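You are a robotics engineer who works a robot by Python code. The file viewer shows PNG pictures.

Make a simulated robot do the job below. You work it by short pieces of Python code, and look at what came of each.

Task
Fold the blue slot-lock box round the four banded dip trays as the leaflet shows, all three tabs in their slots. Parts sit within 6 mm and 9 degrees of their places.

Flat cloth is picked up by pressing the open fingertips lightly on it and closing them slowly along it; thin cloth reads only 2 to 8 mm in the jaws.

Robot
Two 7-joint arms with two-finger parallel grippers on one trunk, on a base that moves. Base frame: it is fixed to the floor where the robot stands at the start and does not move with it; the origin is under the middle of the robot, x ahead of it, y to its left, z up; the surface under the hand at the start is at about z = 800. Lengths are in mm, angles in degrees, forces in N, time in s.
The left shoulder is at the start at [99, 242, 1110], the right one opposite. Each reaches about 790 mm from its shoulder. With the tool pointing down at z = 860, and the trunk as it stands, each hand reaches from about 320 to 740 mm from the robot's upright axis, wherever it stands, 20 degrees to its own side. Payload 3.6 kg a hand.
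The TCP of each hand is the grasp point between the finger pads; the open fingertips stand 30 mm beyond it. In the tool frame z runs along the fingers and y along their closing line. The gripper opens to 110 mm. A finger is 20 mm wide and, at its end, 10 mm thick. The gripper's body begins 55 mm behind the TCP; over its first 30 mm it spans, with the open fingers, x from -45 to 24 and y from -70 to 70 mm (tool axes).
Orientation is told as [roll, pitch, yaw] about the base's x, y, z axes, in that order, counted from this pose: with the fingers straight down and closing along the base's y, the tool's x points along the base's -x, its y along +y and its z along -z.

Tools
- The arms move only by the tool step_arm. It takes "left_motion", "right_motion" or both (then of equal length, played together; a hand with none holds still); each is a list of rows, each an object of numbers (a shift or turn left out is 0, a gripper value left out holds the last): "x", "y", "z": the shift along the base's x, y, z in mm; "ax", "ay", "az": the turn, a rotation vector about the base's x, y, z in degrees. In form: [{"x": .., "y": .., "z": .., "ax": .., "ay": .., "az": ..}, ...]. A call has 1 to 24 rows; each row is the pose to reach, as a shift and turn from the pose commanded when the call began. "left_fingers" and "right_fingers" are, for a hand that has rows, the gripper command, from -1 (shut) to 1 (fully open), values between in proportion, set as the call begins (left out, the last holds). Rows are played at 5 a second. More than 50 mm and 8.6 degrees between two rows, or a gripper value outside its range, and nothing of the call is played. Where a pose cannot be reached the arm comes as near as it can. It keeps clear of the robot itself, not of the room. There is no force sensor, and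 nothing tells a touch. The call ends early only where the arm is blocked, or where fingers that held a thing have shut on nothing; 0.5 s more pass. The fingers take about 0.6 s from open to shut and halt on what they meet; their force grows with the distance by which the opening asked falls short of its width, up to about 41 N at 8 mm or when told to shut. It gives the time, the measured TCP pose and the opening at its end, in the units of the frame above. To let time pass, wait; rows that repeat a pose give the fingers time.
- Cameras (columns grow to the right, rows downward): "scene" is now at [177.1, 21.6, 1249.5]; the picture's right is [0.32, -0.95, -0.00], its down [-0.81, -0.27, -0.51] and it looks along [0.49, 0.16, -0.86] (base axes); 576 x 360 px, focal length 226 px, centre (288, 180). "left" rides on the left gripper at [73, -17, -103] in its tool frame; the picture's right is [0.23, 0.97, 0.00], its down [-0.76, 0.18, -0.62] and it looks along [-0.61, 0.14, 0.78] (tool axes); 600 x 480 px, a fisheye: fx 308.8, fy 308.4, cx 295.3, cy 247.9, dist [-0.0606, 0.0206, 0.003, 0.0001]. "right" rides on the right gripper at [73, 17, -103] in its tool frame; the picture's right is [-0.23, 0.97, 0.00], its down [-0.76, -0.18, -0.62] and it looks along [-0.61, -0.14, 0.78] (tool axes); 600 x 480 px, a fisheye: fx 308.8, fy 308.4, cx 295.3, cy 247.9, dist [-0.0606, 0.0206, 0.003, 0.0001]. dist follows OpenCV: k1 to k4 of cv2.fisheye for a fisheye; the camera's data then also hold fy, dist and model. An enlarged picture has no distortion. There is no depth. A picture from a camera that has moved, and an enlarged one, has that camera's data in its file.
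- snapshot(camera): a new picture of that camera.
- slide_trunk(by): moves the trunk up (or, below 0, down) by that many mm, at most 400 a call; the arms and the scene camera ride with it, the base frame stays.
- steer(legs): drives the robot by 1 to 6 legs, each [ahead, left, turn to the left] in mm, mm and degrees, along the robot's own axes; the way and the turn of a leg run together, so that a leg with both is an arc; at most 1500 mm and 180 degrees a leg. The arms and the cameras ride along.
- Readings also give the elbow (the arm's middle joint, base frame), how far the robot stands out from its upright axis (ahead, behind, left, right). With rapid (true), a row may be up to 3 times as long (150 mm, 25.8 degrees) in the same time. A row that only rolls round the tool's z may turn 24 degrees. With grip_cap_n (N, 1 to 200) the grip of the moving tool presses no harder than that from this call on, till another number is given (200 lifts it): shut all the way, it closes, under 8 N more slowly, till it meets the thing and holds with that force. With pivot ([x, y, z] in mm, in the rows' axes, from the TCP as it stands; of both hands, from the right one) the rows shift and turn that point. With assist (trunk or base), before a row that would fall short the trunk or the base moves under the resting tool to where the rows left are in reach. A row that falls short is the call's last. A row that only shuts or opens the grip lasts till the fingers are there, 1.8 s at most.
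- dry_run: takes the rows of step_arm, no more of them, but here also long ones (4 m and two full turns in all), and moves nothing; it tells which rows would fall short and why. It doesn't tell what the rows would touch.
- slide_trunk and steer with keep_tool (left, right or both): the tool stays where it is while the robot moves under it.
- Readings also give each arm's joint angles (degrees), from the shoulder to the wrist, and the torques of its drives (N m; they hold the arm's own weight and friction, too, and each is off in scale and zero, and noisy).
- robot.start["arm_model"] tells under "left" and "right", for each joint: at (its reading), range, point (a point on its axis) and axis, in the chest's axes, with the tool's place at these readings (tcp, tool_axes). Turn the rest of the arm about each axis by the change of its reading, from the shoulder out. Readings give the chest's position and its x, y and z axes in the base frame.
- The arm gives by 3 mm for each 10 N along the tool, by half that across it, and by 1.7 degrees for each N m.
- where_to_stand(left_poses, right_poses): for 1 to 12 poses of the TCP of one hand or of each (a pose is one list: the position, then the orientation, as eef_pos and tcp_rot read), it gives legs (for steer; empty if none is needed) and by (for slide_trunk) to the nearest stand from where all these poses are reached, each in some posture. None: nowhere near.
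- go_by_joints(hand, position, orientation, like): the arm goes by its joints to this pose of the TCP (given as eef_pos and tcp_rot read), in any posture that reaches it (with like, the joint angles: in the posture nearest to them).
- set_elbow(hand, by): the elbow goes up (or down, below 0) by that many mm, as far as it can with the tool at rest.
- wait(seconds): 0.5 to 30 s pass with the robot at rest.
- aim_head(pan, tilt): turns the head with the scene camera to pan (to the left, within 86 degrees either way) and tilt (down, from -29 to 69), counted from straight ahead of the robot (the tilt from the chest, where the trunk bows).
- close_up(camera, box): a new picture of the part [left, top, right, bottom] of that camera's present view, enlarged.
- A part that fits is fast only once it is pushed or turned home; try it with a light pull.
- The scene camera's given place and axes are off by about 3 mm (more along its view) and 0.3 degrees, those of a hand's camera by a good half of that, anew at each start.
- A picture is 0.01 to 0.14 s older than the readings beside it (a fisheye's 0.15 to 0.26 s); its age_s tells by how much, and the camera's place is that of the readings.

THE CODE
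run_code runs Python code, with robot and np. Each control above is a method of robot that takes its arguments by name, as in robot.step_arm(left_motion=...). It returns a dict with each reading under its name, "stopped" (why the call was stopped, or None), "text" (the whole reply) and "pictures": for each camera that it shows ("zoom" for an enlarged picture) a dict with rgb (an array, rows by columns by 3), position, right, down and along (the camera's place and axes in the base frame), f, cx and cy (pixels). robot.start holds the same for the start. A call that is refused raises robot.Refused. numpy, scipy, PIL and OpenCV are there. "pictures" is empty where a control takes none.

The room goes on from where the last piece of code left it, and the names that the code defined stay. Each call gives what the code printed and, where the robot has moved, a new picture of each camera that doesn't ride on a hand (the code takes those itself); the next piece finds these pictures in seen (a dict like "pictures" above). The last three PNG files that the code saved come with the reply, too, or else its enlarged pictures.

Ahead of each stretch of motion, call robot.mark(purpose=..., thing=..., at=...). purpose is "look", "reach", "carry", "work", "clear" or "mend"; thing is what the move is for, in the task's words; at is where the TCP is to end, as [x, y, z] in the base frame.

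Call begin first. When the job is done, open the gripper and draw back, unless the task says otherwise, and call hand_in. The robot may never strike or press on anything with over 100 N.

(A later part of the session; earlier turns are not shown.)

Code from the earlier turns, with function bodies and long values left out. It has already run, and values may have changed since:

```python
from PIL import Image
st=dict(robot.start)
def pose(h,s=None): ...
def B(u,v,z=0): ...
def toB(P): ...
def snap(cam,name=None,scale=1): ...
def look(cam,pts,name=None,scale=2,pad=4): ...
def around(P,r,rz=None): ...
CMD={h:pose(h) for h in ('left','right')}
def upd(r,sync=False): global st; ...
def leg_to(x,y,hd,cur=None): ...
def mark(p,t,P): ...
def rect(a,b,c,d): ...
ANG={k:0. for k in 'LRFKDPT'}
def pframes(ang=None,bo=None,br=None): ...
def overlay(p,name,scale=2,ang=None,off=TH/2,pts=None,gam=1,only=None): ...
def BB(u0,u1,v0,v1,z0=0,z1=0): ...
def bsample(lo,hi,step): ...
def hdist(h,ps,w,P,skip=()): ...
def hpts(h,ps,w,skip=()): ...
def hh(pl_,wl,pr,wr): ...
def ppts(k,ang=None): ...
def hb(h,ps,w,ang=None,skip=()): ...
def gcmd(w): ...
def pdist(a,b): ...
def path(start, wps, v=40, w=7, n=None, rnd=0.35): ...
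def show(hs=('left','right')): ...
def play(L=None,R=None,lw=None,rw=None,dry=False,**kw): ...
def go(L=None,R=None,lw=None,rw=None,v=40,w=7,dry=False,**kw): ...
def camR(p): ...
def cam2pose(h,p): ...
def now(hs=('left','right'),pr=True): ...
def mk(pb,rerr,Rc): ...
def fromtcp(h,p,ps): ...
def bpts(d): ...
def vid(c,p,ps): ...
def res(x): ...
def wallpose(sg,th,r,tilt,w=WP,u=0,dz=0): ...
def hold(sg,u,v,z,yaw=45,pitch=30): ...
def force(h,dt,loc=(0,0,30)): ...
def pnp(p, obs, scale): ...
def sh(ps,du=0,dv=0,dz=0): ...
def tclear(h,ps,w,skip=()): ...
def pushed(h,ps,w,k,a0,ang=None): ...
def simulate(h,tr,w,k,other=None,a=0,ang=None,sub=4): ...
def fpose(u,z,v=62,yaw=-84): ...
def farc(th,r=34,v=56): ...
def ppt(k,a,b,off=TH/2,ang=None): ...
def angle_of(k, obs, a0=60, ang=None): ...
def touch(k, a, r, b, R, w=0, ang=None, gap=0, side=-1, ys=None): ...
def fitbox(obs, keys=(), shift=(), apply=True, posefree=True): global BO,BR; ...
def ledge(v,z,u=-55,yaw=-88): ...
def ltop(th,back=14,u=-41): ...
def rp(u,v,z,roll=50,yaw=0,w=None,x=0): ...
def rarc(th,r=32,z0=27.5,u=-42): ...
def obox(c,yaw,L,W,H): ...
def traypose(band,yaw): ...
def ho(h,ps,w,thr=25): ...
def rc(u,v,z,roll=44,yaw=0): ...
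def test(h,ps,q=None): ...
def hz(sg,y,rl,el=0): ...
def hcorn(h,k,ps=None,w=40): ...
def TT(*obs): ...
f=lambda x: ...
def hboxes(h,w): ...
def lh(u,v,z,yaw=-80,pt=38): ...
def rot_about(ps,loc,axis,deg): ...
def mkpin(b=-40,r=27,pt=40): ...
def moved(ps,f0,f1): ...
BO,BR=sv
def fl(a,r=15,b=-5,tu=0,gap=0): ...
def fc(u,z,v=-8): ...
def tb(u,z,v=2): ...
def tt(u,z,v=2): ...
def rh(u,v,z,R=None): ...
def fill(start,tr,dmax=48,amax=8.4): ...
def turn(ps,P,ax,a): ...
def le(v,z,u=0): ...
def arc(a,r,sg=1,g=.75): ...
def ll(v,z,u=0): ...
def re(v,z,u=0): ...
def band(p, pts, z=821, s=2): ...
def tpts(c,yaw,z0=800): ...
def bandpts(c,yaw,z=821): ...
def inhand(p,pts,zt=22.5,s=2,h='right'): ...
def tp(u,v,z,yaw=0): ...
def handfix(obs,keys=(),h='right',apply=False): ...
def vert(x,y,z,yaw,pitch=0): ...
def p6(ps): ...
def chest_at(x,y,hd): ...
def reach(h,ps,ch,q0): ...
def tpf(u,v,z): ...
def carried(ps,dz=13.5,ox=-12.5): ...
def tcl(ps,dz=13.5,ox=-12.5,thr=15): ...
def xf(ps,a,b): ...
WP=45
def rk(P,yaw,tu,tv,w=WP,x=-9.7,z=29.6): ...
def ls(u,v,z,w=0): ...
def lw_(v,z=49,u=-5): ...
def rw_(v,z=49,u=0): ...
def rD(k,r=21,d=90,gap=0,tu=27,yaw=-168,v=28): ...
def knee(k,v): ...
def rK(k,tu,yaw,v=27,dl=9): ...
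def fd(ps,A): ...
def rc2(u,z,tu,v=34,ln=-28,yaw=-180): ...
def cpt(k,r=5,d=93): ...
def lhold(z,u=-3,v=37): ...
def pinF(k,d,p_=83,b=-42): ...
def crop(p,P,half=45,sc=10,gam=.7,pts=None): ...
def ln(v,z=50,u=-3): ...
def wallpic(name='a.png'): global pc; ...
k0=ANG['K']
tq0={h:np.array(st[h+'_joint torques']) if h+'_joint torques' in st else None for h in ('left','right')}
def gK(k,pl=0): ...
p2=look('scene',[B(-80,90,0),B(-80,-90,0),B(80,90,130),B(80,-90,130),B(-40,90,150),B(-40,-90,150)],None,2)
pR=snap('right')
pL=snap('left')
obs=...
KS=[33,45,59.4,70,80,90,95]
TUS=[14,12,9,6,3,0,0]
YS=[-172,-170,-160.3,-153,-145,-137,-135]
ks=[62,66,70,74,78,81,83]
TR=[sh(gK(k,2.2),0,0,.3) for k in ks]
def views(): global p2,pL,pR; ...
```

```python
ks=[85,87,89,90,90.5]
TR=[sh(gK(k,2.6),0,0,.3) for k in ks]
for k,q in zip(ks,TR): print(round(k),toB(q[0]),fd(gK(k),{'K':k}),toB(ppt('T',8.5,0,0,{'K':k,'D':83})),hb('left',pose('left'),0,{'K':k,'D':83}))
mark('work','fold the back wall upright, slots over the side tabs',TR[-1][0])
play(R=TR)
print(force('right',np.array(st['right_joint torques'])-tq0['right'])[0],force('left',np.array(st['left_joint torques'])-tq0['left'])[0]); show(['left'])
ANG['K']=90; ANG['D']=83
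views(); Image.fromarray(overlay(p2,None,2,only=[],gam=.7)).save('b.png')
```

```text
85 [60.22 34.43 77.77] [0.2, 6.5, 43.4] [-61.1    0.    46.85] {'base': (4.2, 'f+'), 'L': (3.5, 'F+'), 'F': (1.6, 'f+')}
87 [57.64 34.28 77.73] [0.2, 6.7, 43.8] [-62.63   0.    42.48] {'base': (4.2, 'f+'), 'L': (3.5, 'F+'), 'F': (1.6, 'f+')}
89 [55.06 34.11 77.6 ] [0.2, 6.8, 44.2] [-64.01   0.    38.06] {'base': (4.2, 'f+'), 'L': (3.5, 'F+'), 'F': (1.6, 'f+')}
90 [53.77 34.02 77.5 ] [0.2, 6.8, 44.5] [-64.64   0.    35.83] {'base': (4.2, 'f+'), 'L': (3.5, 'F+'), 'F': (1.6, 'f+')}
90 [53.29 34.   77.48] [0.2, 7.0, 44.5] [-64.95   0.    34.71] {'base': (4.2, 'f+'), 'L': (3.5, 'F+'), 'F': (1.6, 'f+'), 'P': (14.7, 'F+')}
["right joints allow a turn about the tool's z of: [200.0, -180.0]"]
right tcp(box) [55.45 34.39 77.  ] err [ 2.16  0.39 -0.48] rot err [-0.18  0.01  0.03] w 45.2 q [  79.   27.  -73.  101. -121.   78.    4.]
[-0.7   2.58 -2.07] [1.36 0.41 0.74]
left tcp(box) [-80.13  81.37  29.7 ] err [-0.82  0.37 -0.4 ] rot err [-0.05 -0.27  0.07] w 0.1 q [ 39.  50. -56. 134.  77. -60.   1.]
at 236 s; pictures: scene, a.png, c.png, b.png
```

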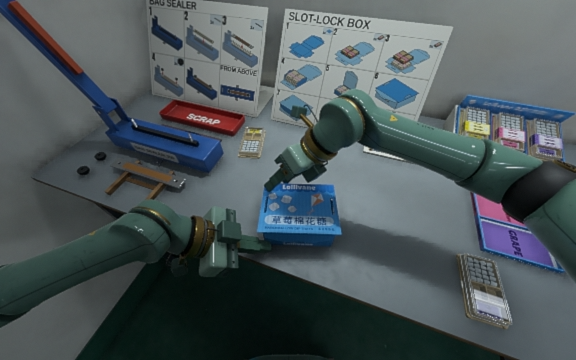

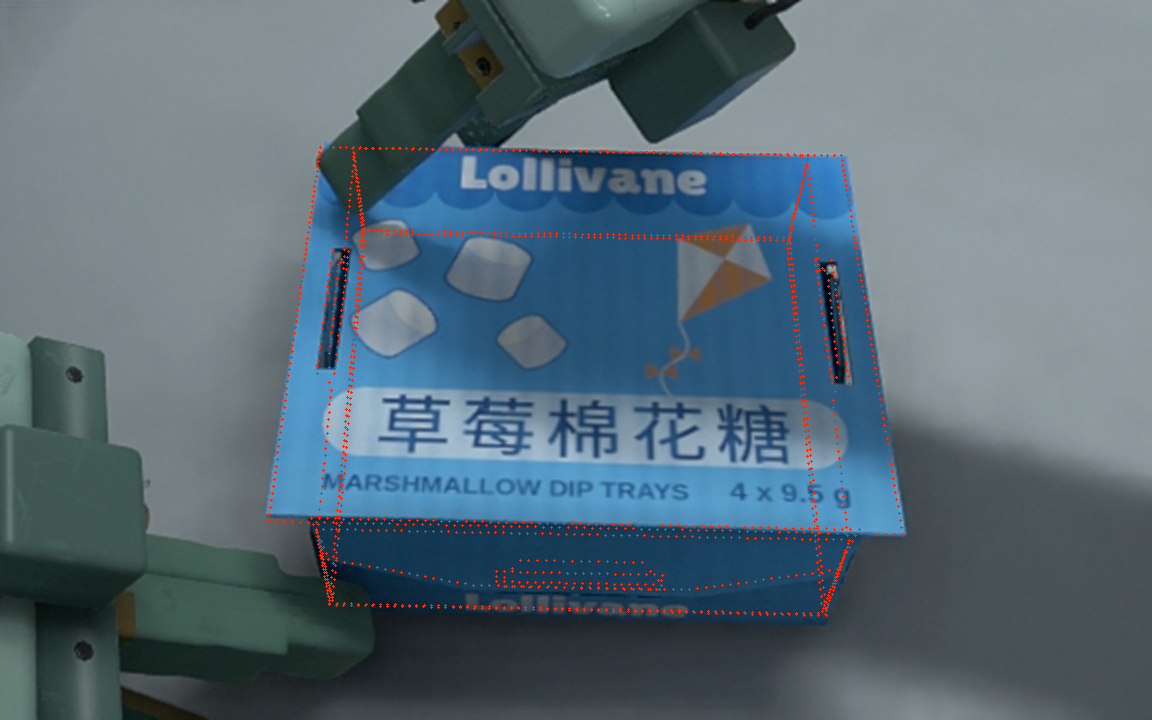

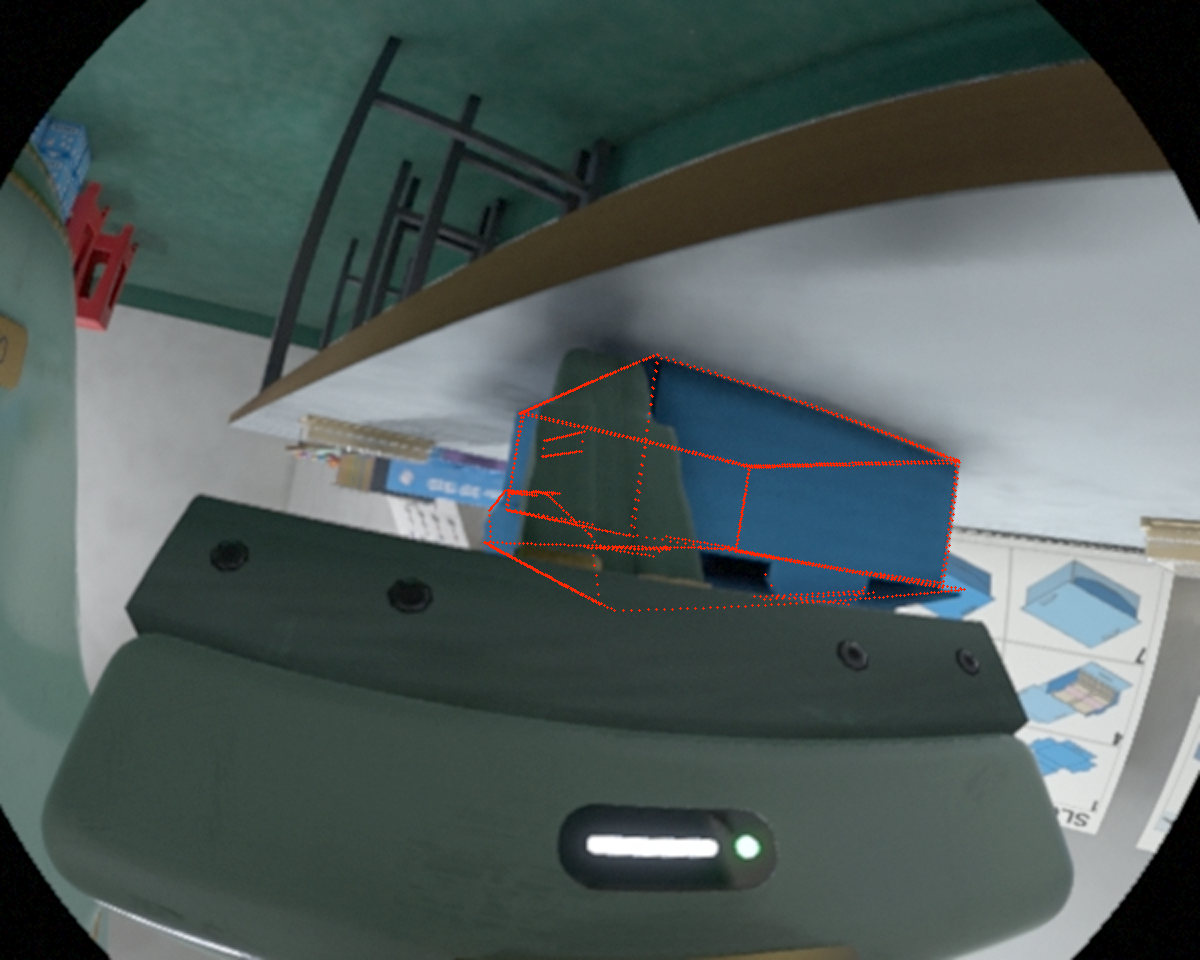

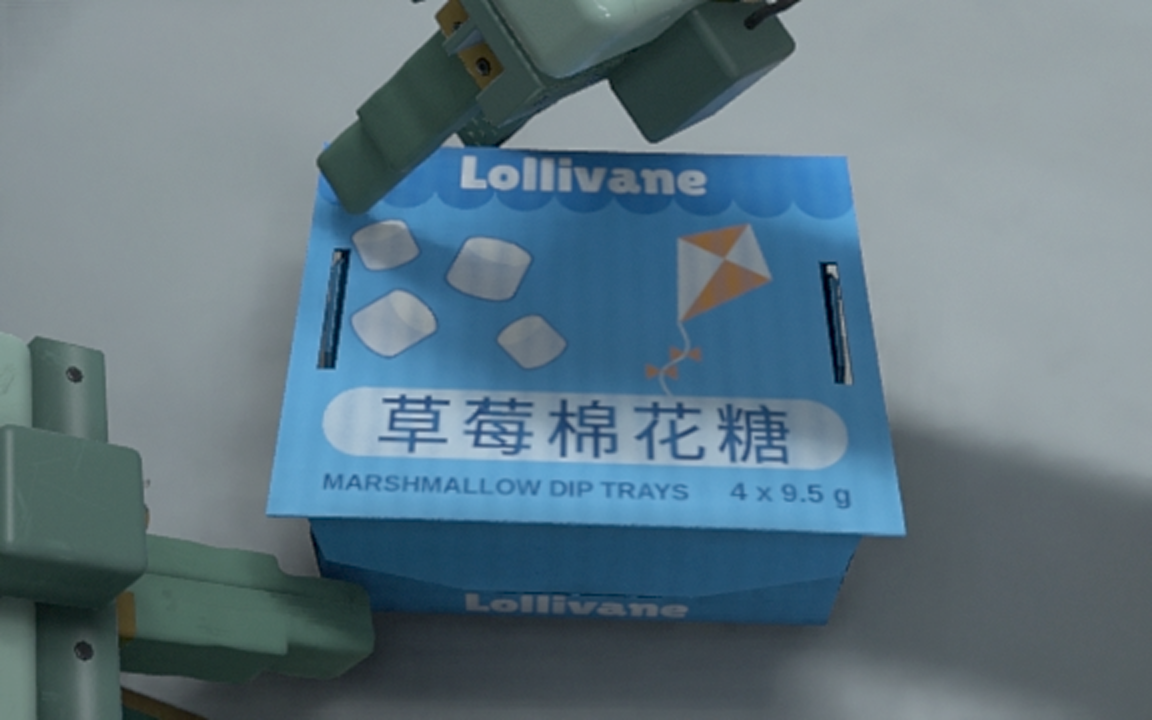

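```python
obs=[(p2,2,'F',(0,69.15,-.75),(827,623)),(p2,2,'D',(131.1,79.1,-.75),(267,515)),(p2,2,'D',(131.1,-79.1,-.75),(905,534)),(p2,2,'D',(0,79.1,-.75),(325,144)),(p2,2,'D',(0,-79.1,-.75),(847,157))]
fitbox(obs,('K','D'),(),apply=False)
a=look('scene',around(B(0,69,52),22),None,2); b=look('scene',around(B(0,-69,52),22),None,2)
Image.fromarray(np.hstack([crop(a,B(0,69,52),80,4),crop(b,B(0,-69,52),80,4)])).save('a.png')
pq2=look('left',[B(-30,69,30),B(80,79,55),B(-30,69,55),B(70,69,0)],None,2); Image.fromarray(overlay(pq2,None,2,only=[],gam=.6)).save('b.png')
```

```text
shift [-0.37 -0.7   0.  ] yaw 22.14 {'K': 90.6, 'D': 81.7} cam [] res mm [0.12 0.06 0.14 0.12 0.07]
at 236 s; pictures: a.png, b.png
```

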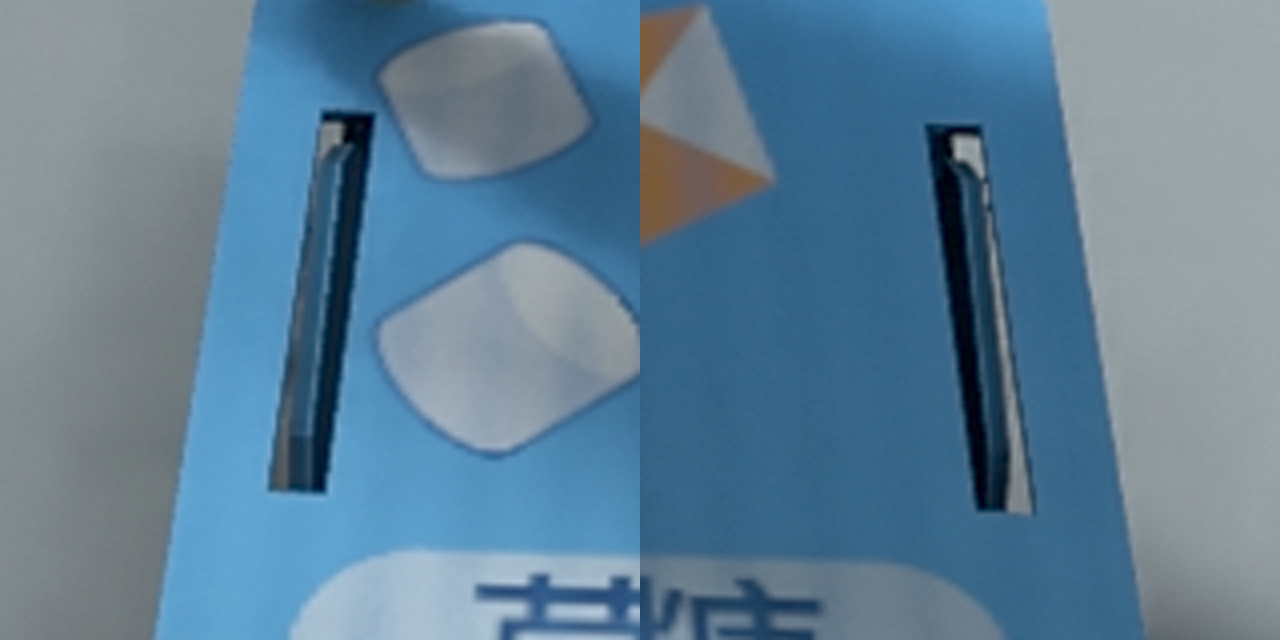

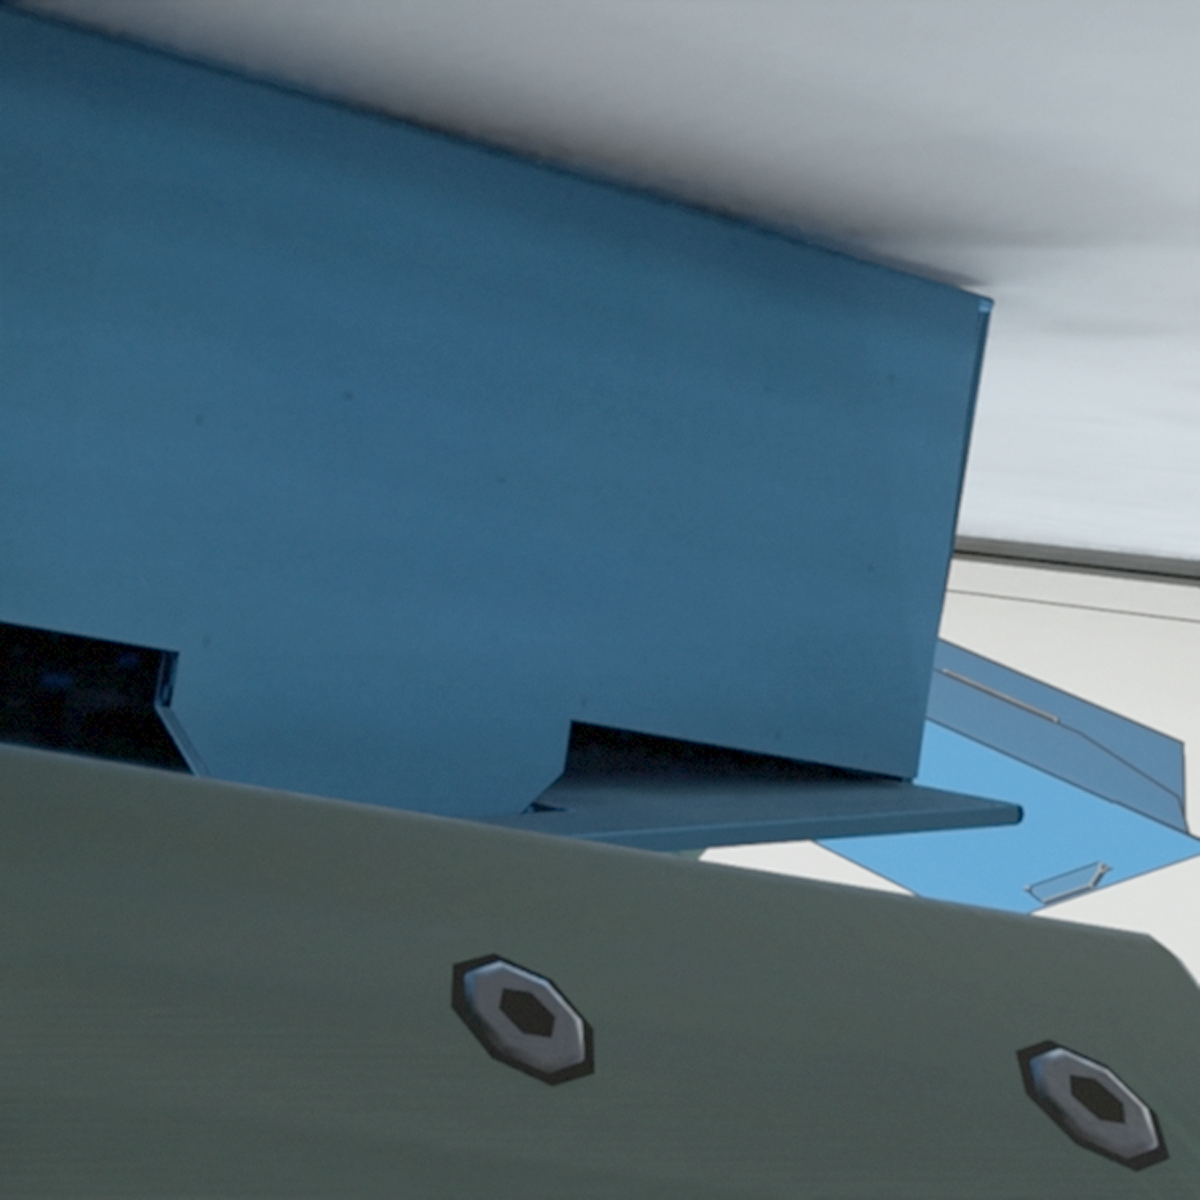

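```python
fitbox(obs,('K','D'),()); yb=np.degrees(np.arctan2(BR[1,0],BR[0,0]))
cur=pose('right'); KN=ppt('K',45.9,27,0)
print(fd(cur,{}))
def lowcorner(ps):
    C=np.array([[x,y,30] for x in (-10,10) for y in (-WP/2,-WP/2-10)])@ps[1].T+ps[0]; C=np.array([toB(c) for c in C]); return C[C[:,2].argmin()]
for a in (0,-5,-10,-14,-17,-19,-21,-23):
    q=turn(cur,KN,BR[:,1],a); print(a,fd(q,{'K':90.3,'D':89.9}),lowcorner(q),hb('right',q,WP,{'K':90.3,'D':89.9}),hh(pose('left'),0,q,WP))
for d in (83,86,88,90): print(d,hb('left',pose('left'),0,{'K':90.3,'D':d}),toB(ppt('T',8.5,0,0,{'K':90.3,'D':d})))
TR=[turn(CMD['right'],KN,BR[:,1],a) for a in (-3,-7,-11,-14.5,-17.5,-19.5,-20.5)]
play(R=TR,dry=True); test('right',TR[1::2])
```

```text
shift [-0.37 -0.7   0.  ] yaw 22.14 {'K': 90.6, 'D': 81.7} cam [] res mm [0.12 0.06 0.14 0.12 0.07]
[-0.1, 6.3, 44.9]
0 [-0.3, 10.7, 44.8] [32.47 60.41 57.84] {'L': (14.4, 'f-'), 'K': (0.4, 'f+'), 'D': (1.0, 'f+')} ((81.0, 'body'), 'f-')
-5 [0.1, 7.9, 44.8] [31.61 60.41 55.14] {'L': (11.3, 'f-'), 'K': (0.8, 'f+'), 'D': (1.0, 'f+')} ((81.1, 'body'), 'f-')
-10 [0.2, 5.2, 44.8] [30.99 60.41 52.38] {'L': (8.4, 'f-'), 'K': (0.9, 'f+'), 'D': (1.0, 'f+')} ((80.4, 'body'), 'F-')
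-14 [0.2, 3.0, 44.4] [30.66 60.41 50.15] {'L': (6.4, 'f-'), 'K': (0.9, 'f+'), 'D': (0.9, 'f+')} ((79.0, 'body'), 'F-')
-17 [0.2, 1.5, 42.2] [30.53 60.41 48.45] {'L': (4.9, 'f-'), 'K': (0.9, 'f+'), 'D': (0.9, 'f+')} ((77.8, 'body'), 'F-')
-19 [0.2, 0.4, 40.8] [30.48 60.41 47.32] {'L': (4.4, 'f-'), 'K': (0.9, 'f+'), 'D': (0.9, 'f+')} ((77.0, 'body'), 'F-')
-21 [0.2, -0.8, 39.2] [30.48 60.41 46.19] {'L': (4.2, 'f-'), 'K': (0.9, 'f+'), 'D': (0.0, 'f-')} ((76.3, 'body'), 'F-')
-23 [0.2, -1.4, 37.6] [30.51 60.41 45.06] {'L': (4.2, 'f-'), 'K': (0.9, 'f+'), 'D': (-0.7, 'f-')} ((75.6, 'body'), 'F-')
83 {'base': (4.3, 'f+'), 'L': (3.7, 'F+'), 'F': (1.8, 'f+')} [-64.83  -0.    35.16]
86 {'base': (4.3, 'f+'), 'L': (3.7, 'F+'), 'F': (1.8, 'f+'), 'D': (12.6, 'F+'), 'P': (9.8, 'f+')} [-64.05  -0.    28.47]
88 {'base': (4.3, 'f+'), 'L': (3.7, 'F+'), 'F': (1.8, 'f+'), 'D': (9.0, 'F+'), 'P': (6.3, 'f+')} [-63.34   0.    24.05]
90 {'base': (4.3, 'f+'), 'L': (3.7, 'F+'), 'F': (1.8, 'f+'), 'D': (5.5, 'F+'), 'P': (2.8, 'f+')} [-62.47  -0.    19.65]
7 rows; every row is in reach
right [  78.   29.  -75.  107. -127.   74.    9.] 0.0 0.0 [ -63. -345.  199.]
right [  79.   30.  -78.  112. -136.   71.   14.] 0.0 0.0 [ -65. -353.  201.]
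right [  80.   31.  -82.  115. -142.   68.   19.] 0.0 0.0 [ -65. -357.  206.]
at 236 s; pictures: scene
```

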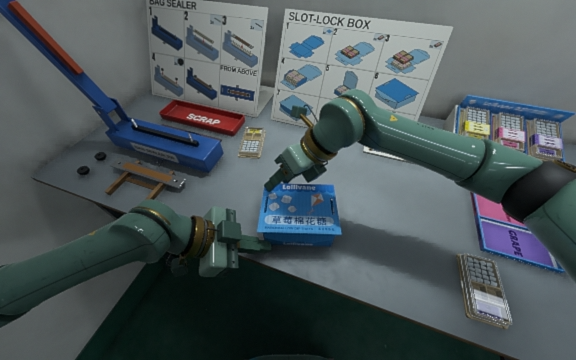

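```python
TR=[turn(CMD['right'],KN,BR[:,1],a) for a in (-3,-7.5,-12,-15.5,-18,-20,-21)]
mark('work','press the lid down over the two side tabs',TR[-1][0])
play(R=TR)
print(force('right',np.array(st['right_joint torques'])-tq0['right'])[0],force('left',np.array(st['left_joint torques'])-tq0['left'])[0]); show(['left'])
print(lowcorner(pose('right')))
ANG['K']=90.3; ANG['D']=89.7
views(); Image.fromarray(overlay(p2,None,2,only=[],gam=.7)).save('b.png')
pq2=look('left',[B(-80,69,30),B(80,79,55),B(-30,69,55),B(70,69,0),B(-80,-69,20)],None,2); Image.fromarray(overlay(pq2,None,2,only=[],gam=.6)).save('c.png')
```

```text
["right joints allow a turn about the tool's z of: [180.0, -280.0]"]
right tcp(box) [44.61 34.27 75.  ] err [ 1.74 -1.    3.  ] rot err [ 0.28 -0.1  -0.12] w 45.3 q [  76.   31.  -78.  116. -146.   71.   16.]
[ 3.28  5.8  -9.87] [ 2.68 -2.12 -0.84]
left tcp(box) [-81.    81.37  29.7 ] err [-1.2   0.52 -0.4 ] rot err [-0.04 -0.27  0.07] w 0.1 q [ 39.  50. -56. 134.  77. -60.   1.]
[30.11 59.21 49.04]
at 238 s; pictures: scene, a.png, b.png, c.png
```

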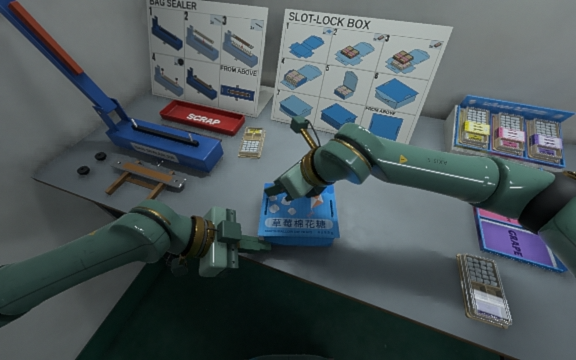

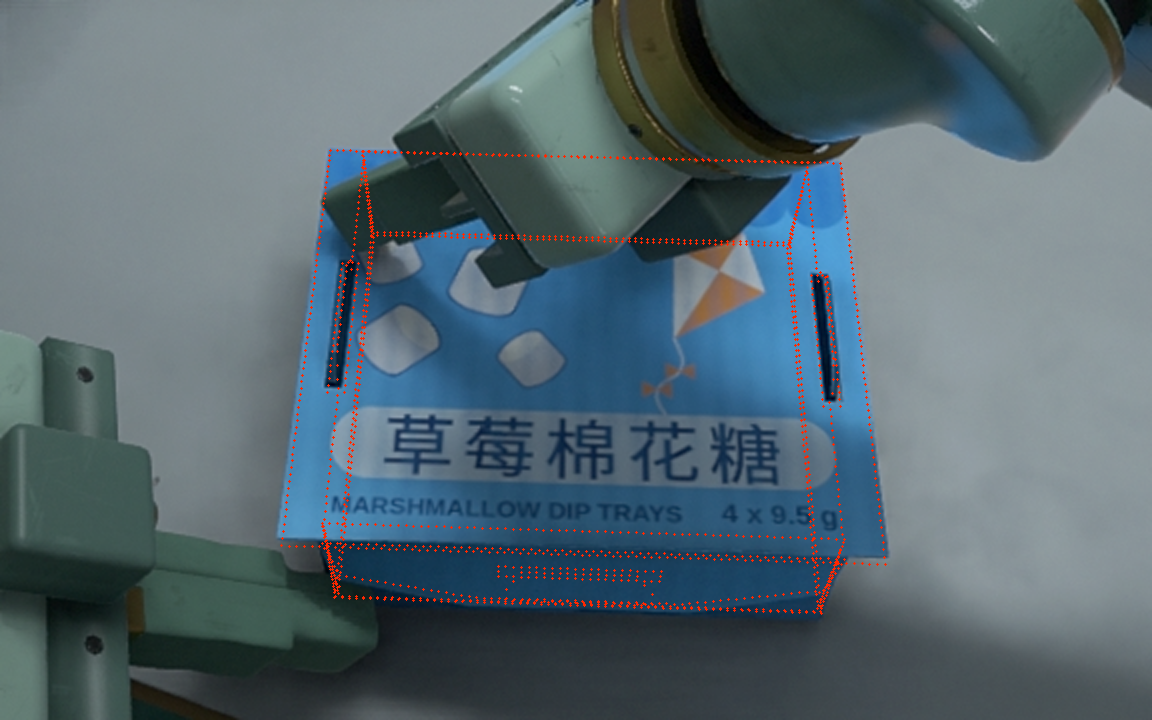

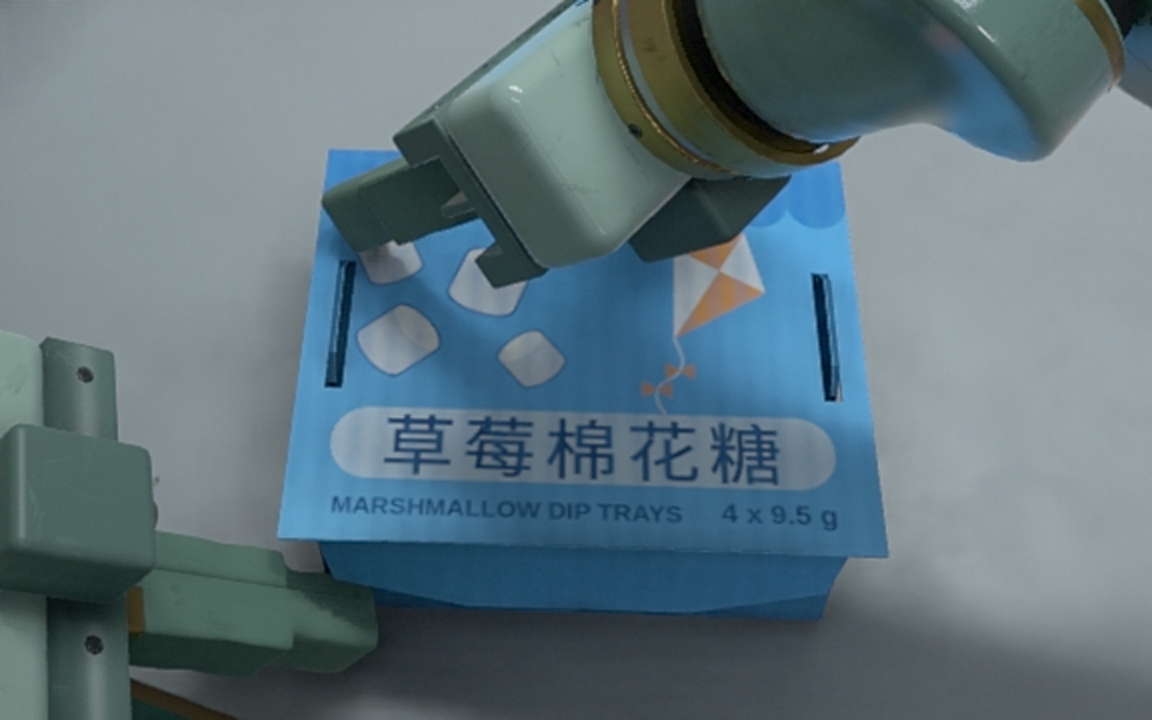

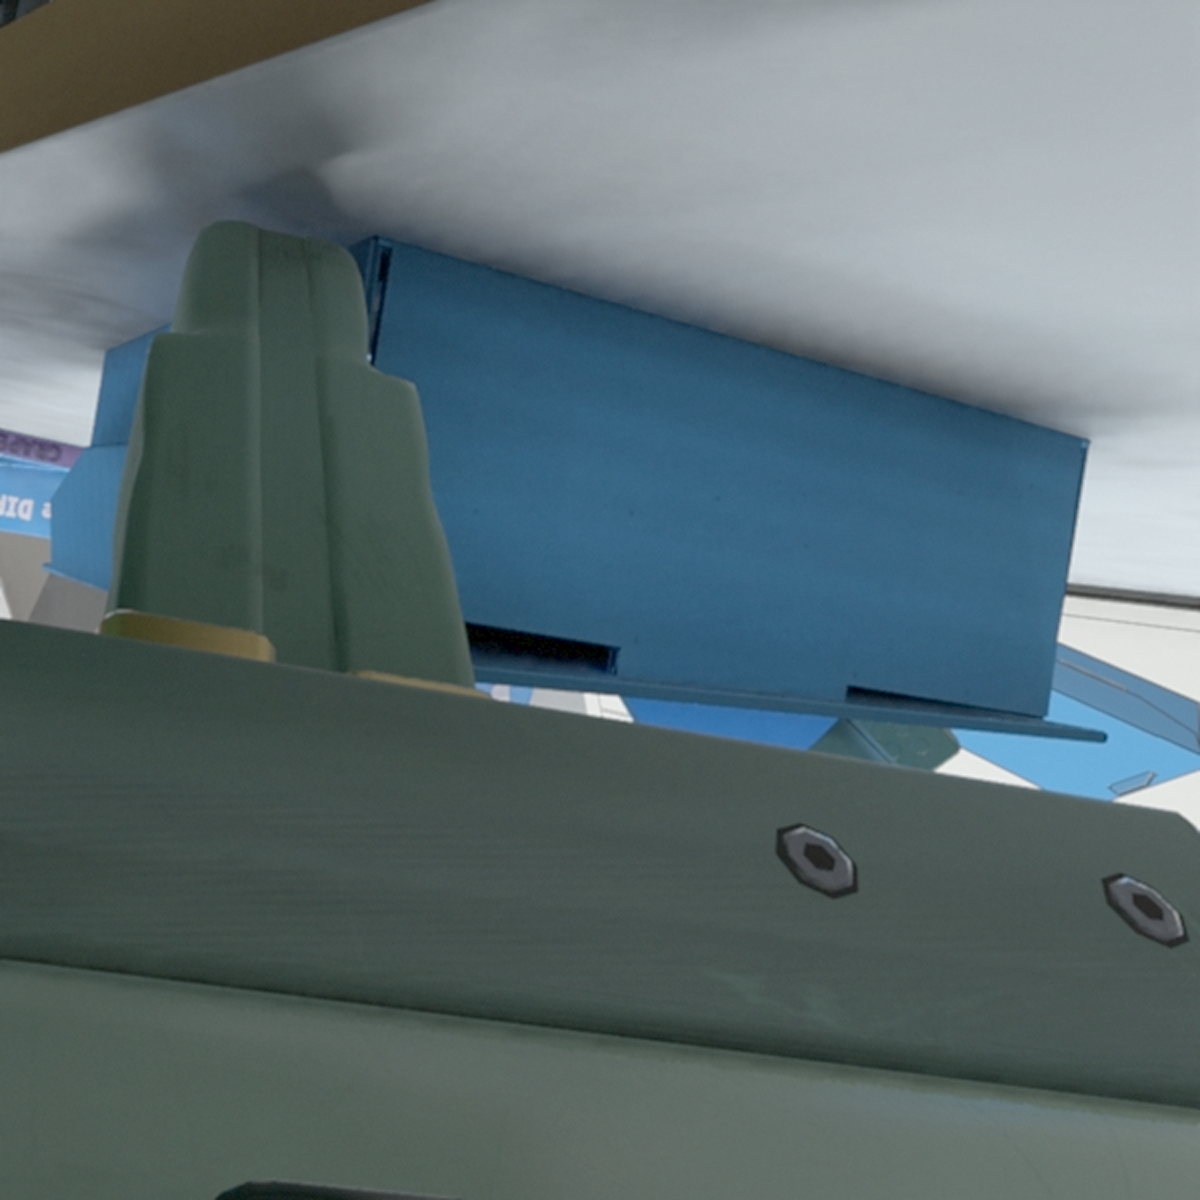

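```python
a=look('scene',around(B(0,69,52),22),None,2); b=look('scene',around(B(0,-69,52),22),None,2); c=look('scene',around(B(-68,62,35),15),None,2)
Image.fromarray(np.hstack([crop(a,B(0,69,52),60,5),crop(b,B(0,-69,52),60,5),crop(c,B(-68,62,35),60,5,gam=.5)])).save('a.png')
q1=look('left',around(B(-20,69,48),8),None,2); Image.fromarray(overlay(q1,None,2,only=[],gam=.55)).save('b.png')
q2=look('left',around(B(20,69,48),8),None,2); Image.fromarray(overlay(q2,None,2,only=[],gam=.55)).save('c.png')
obs=[(p2,2,'F',(0,69.15,-.75),(821,617)),(p2,2,'D',(131.1,79.1,-.75),(277,538)),(p2,2,'D',(131.1,-79.1,-.75),(888,557)),(p2,2,'D',(0,79.1,-.75),(329,149)),(p2,2,'D',(0,-79.1,-.75),(840,163))]
fitbox(obs,('K','D'),(),apply=False)
```

```text
shift [-0.13  0.33  0.  ] yaw 22.1 {'K': 91.2, 'D': 86.8} cam [] res mm [0.33 0.06 0.16 0.13 0.25]
at 238 s; pictures: a.png, b.png, c.png
```

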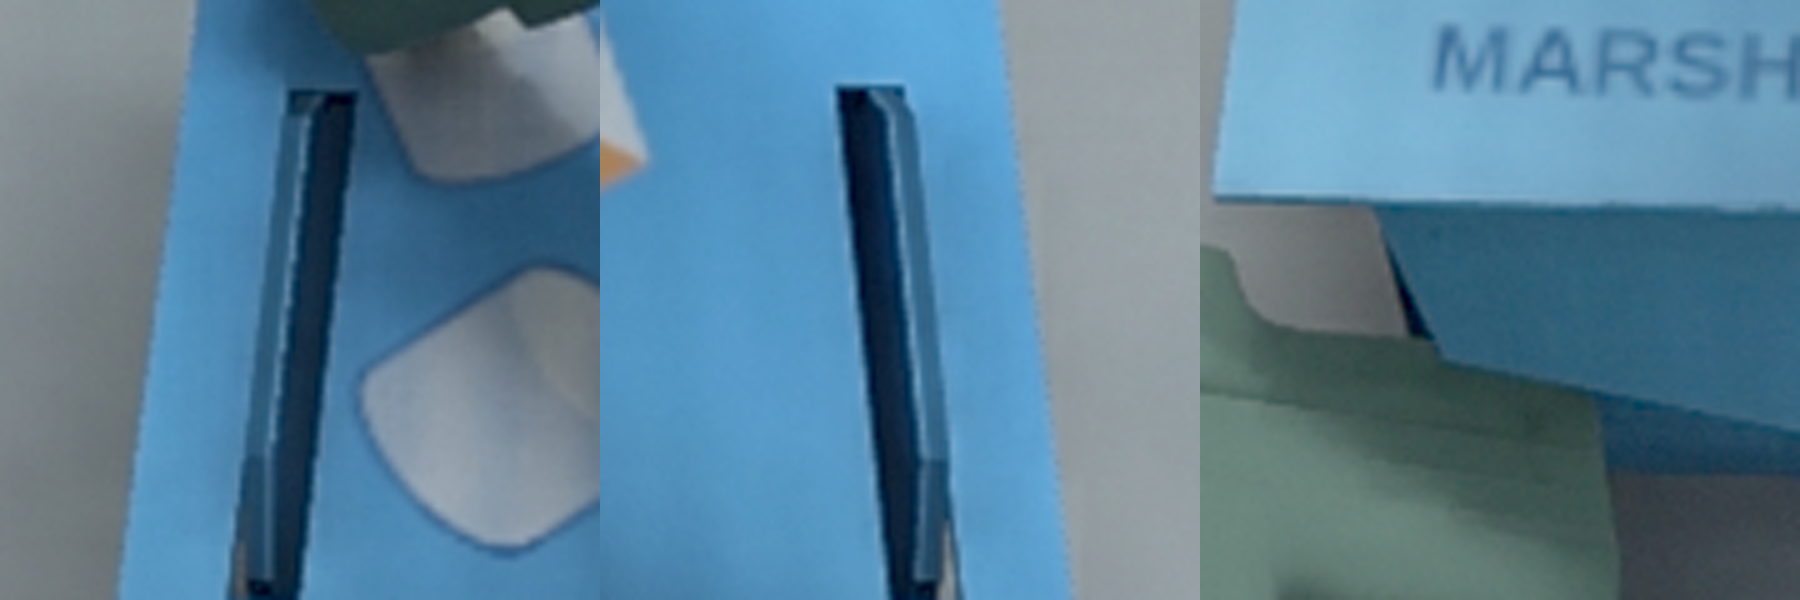

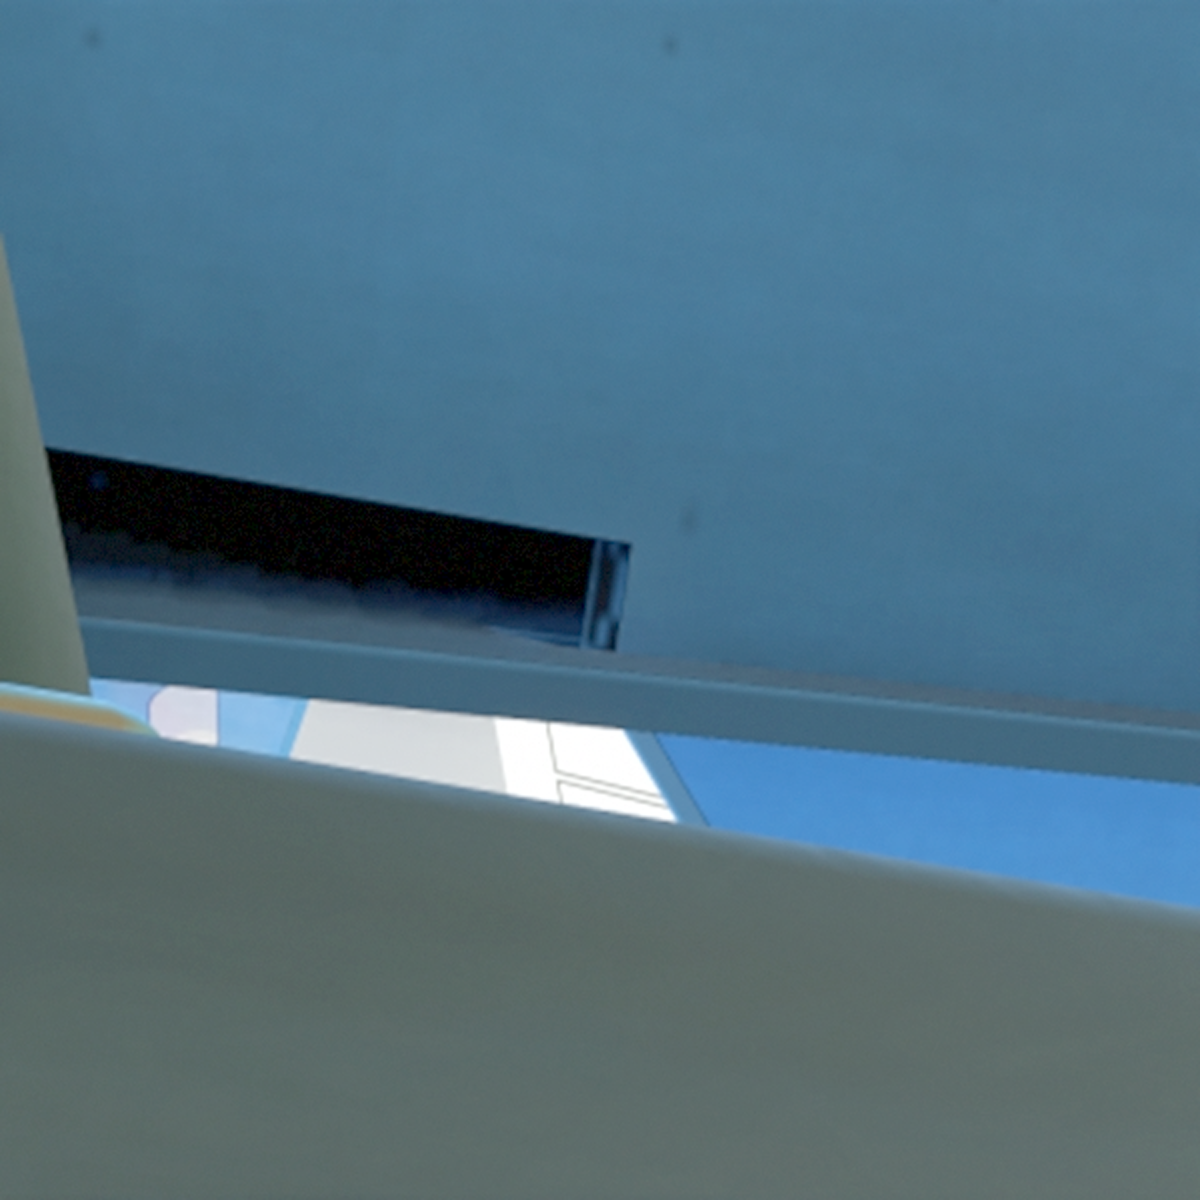

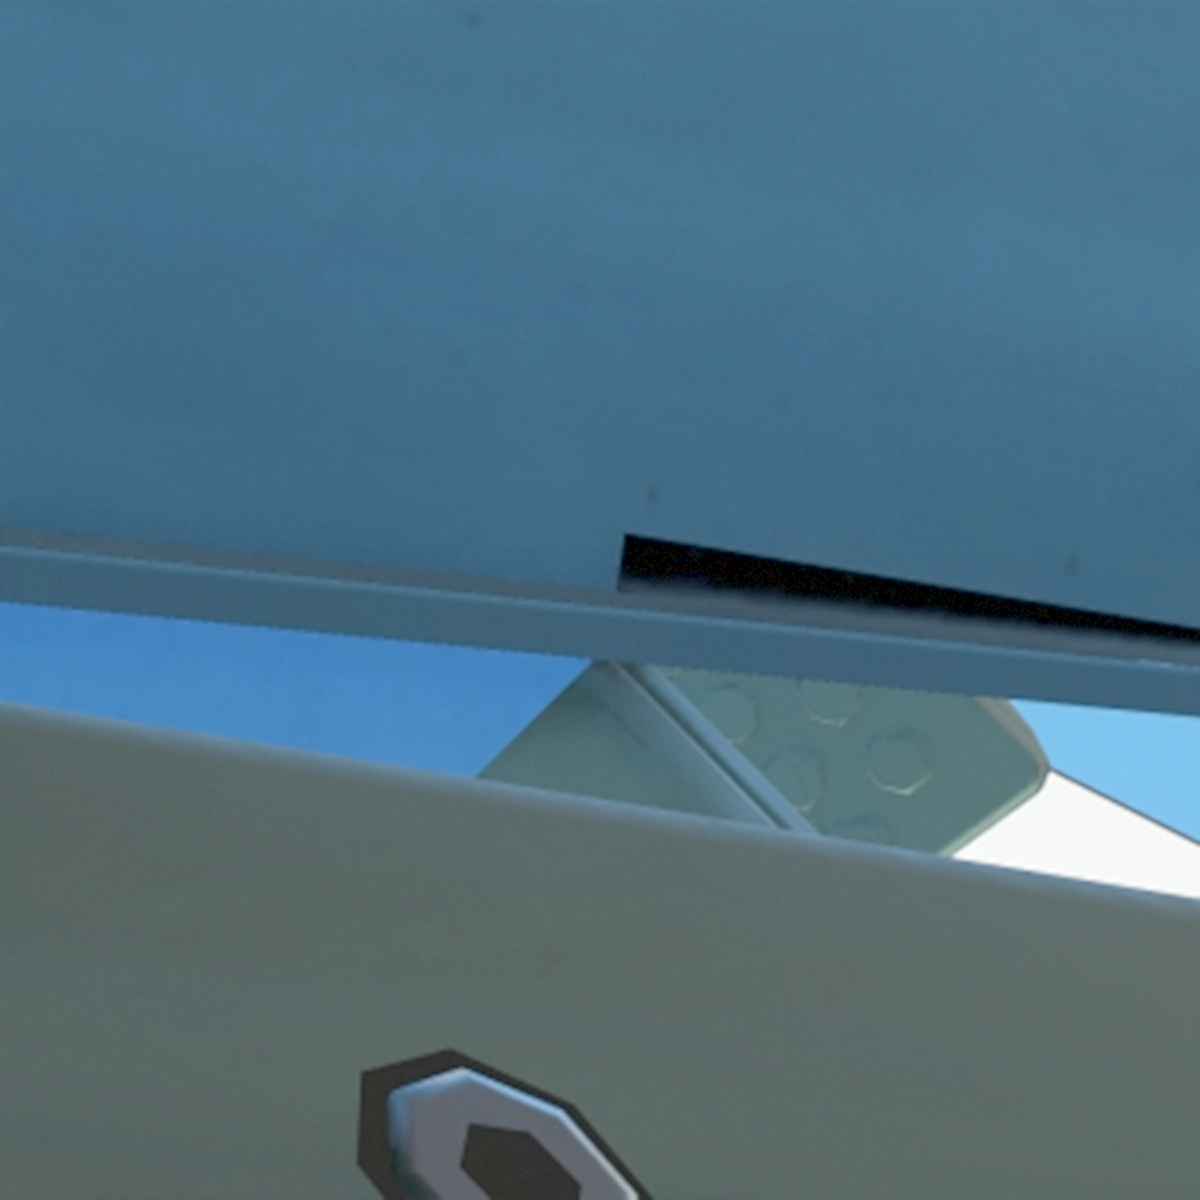

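```python
c0=CMD['right']
TR=[sh(c0,.7*t,0,-4*t) for t in (.4,.8,1)]
mark('work','press the lid home on the two side tabs',TR[-1][0])
play(R=TR)
def rep():
    print(force('right',np.array(st['right_joint torques'])-tq0['right'],(-10,-22.5,30))[0],force('left',np.array(st['left_joint torques'])-tq0['left'])[0]); show()
    print(lowcorner(pose('right')))
rep()
p2=look('scene',[B(-85,90,0),B(-85,-90,0),B(80,90,80),B(80,-90,80)],None,2); Image.fromarray(overlay(p2,None,2,only=[],gam=.7)).save('b.png')
pq2=look('left',[B(-80,69,30),B(80,79,55),B(-30,69,55),B(70,69,0),B(-80,-69,20)],None,2); Image.fromarray(overlay(pq2,None,2,only=[],gam=.6)).save('c.png')
```

```text
["right joints allow a turn about the tool's z of: [180.0, -280.0]"]
right tcp(box) [44.52 34.84 71.9 ] err [ 0.95 -0.43  3.9 ] rot err [ 0.3  -0.22  0.02] w 45.4 q [  76.   31.  -78.  115. -146.   71.   16.]
[  2.29   7.4  -15.26] [ 1.97 -1.53  0.1 ]
left tcp(box) [-81.04  81.28  29.7 ] err [-1.24  0.42 -0.4 ] rot err [-0.04 -0.27  0.07] w 0.1 q [ 39.  50. -56. 134.  77. -60.   1.]
right tcp(box) [44.52 34.84 71.9 ] err [ 0.95 -0.43  3.9 ] rot err [ 0.3  -0.22  0.02] w 45.4 q [  76.   31.  -78.  115. -146.   71.   16.]
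[30.02 59.76 45.92]
at 239 s; pictures: scene, b.png, c.png
```

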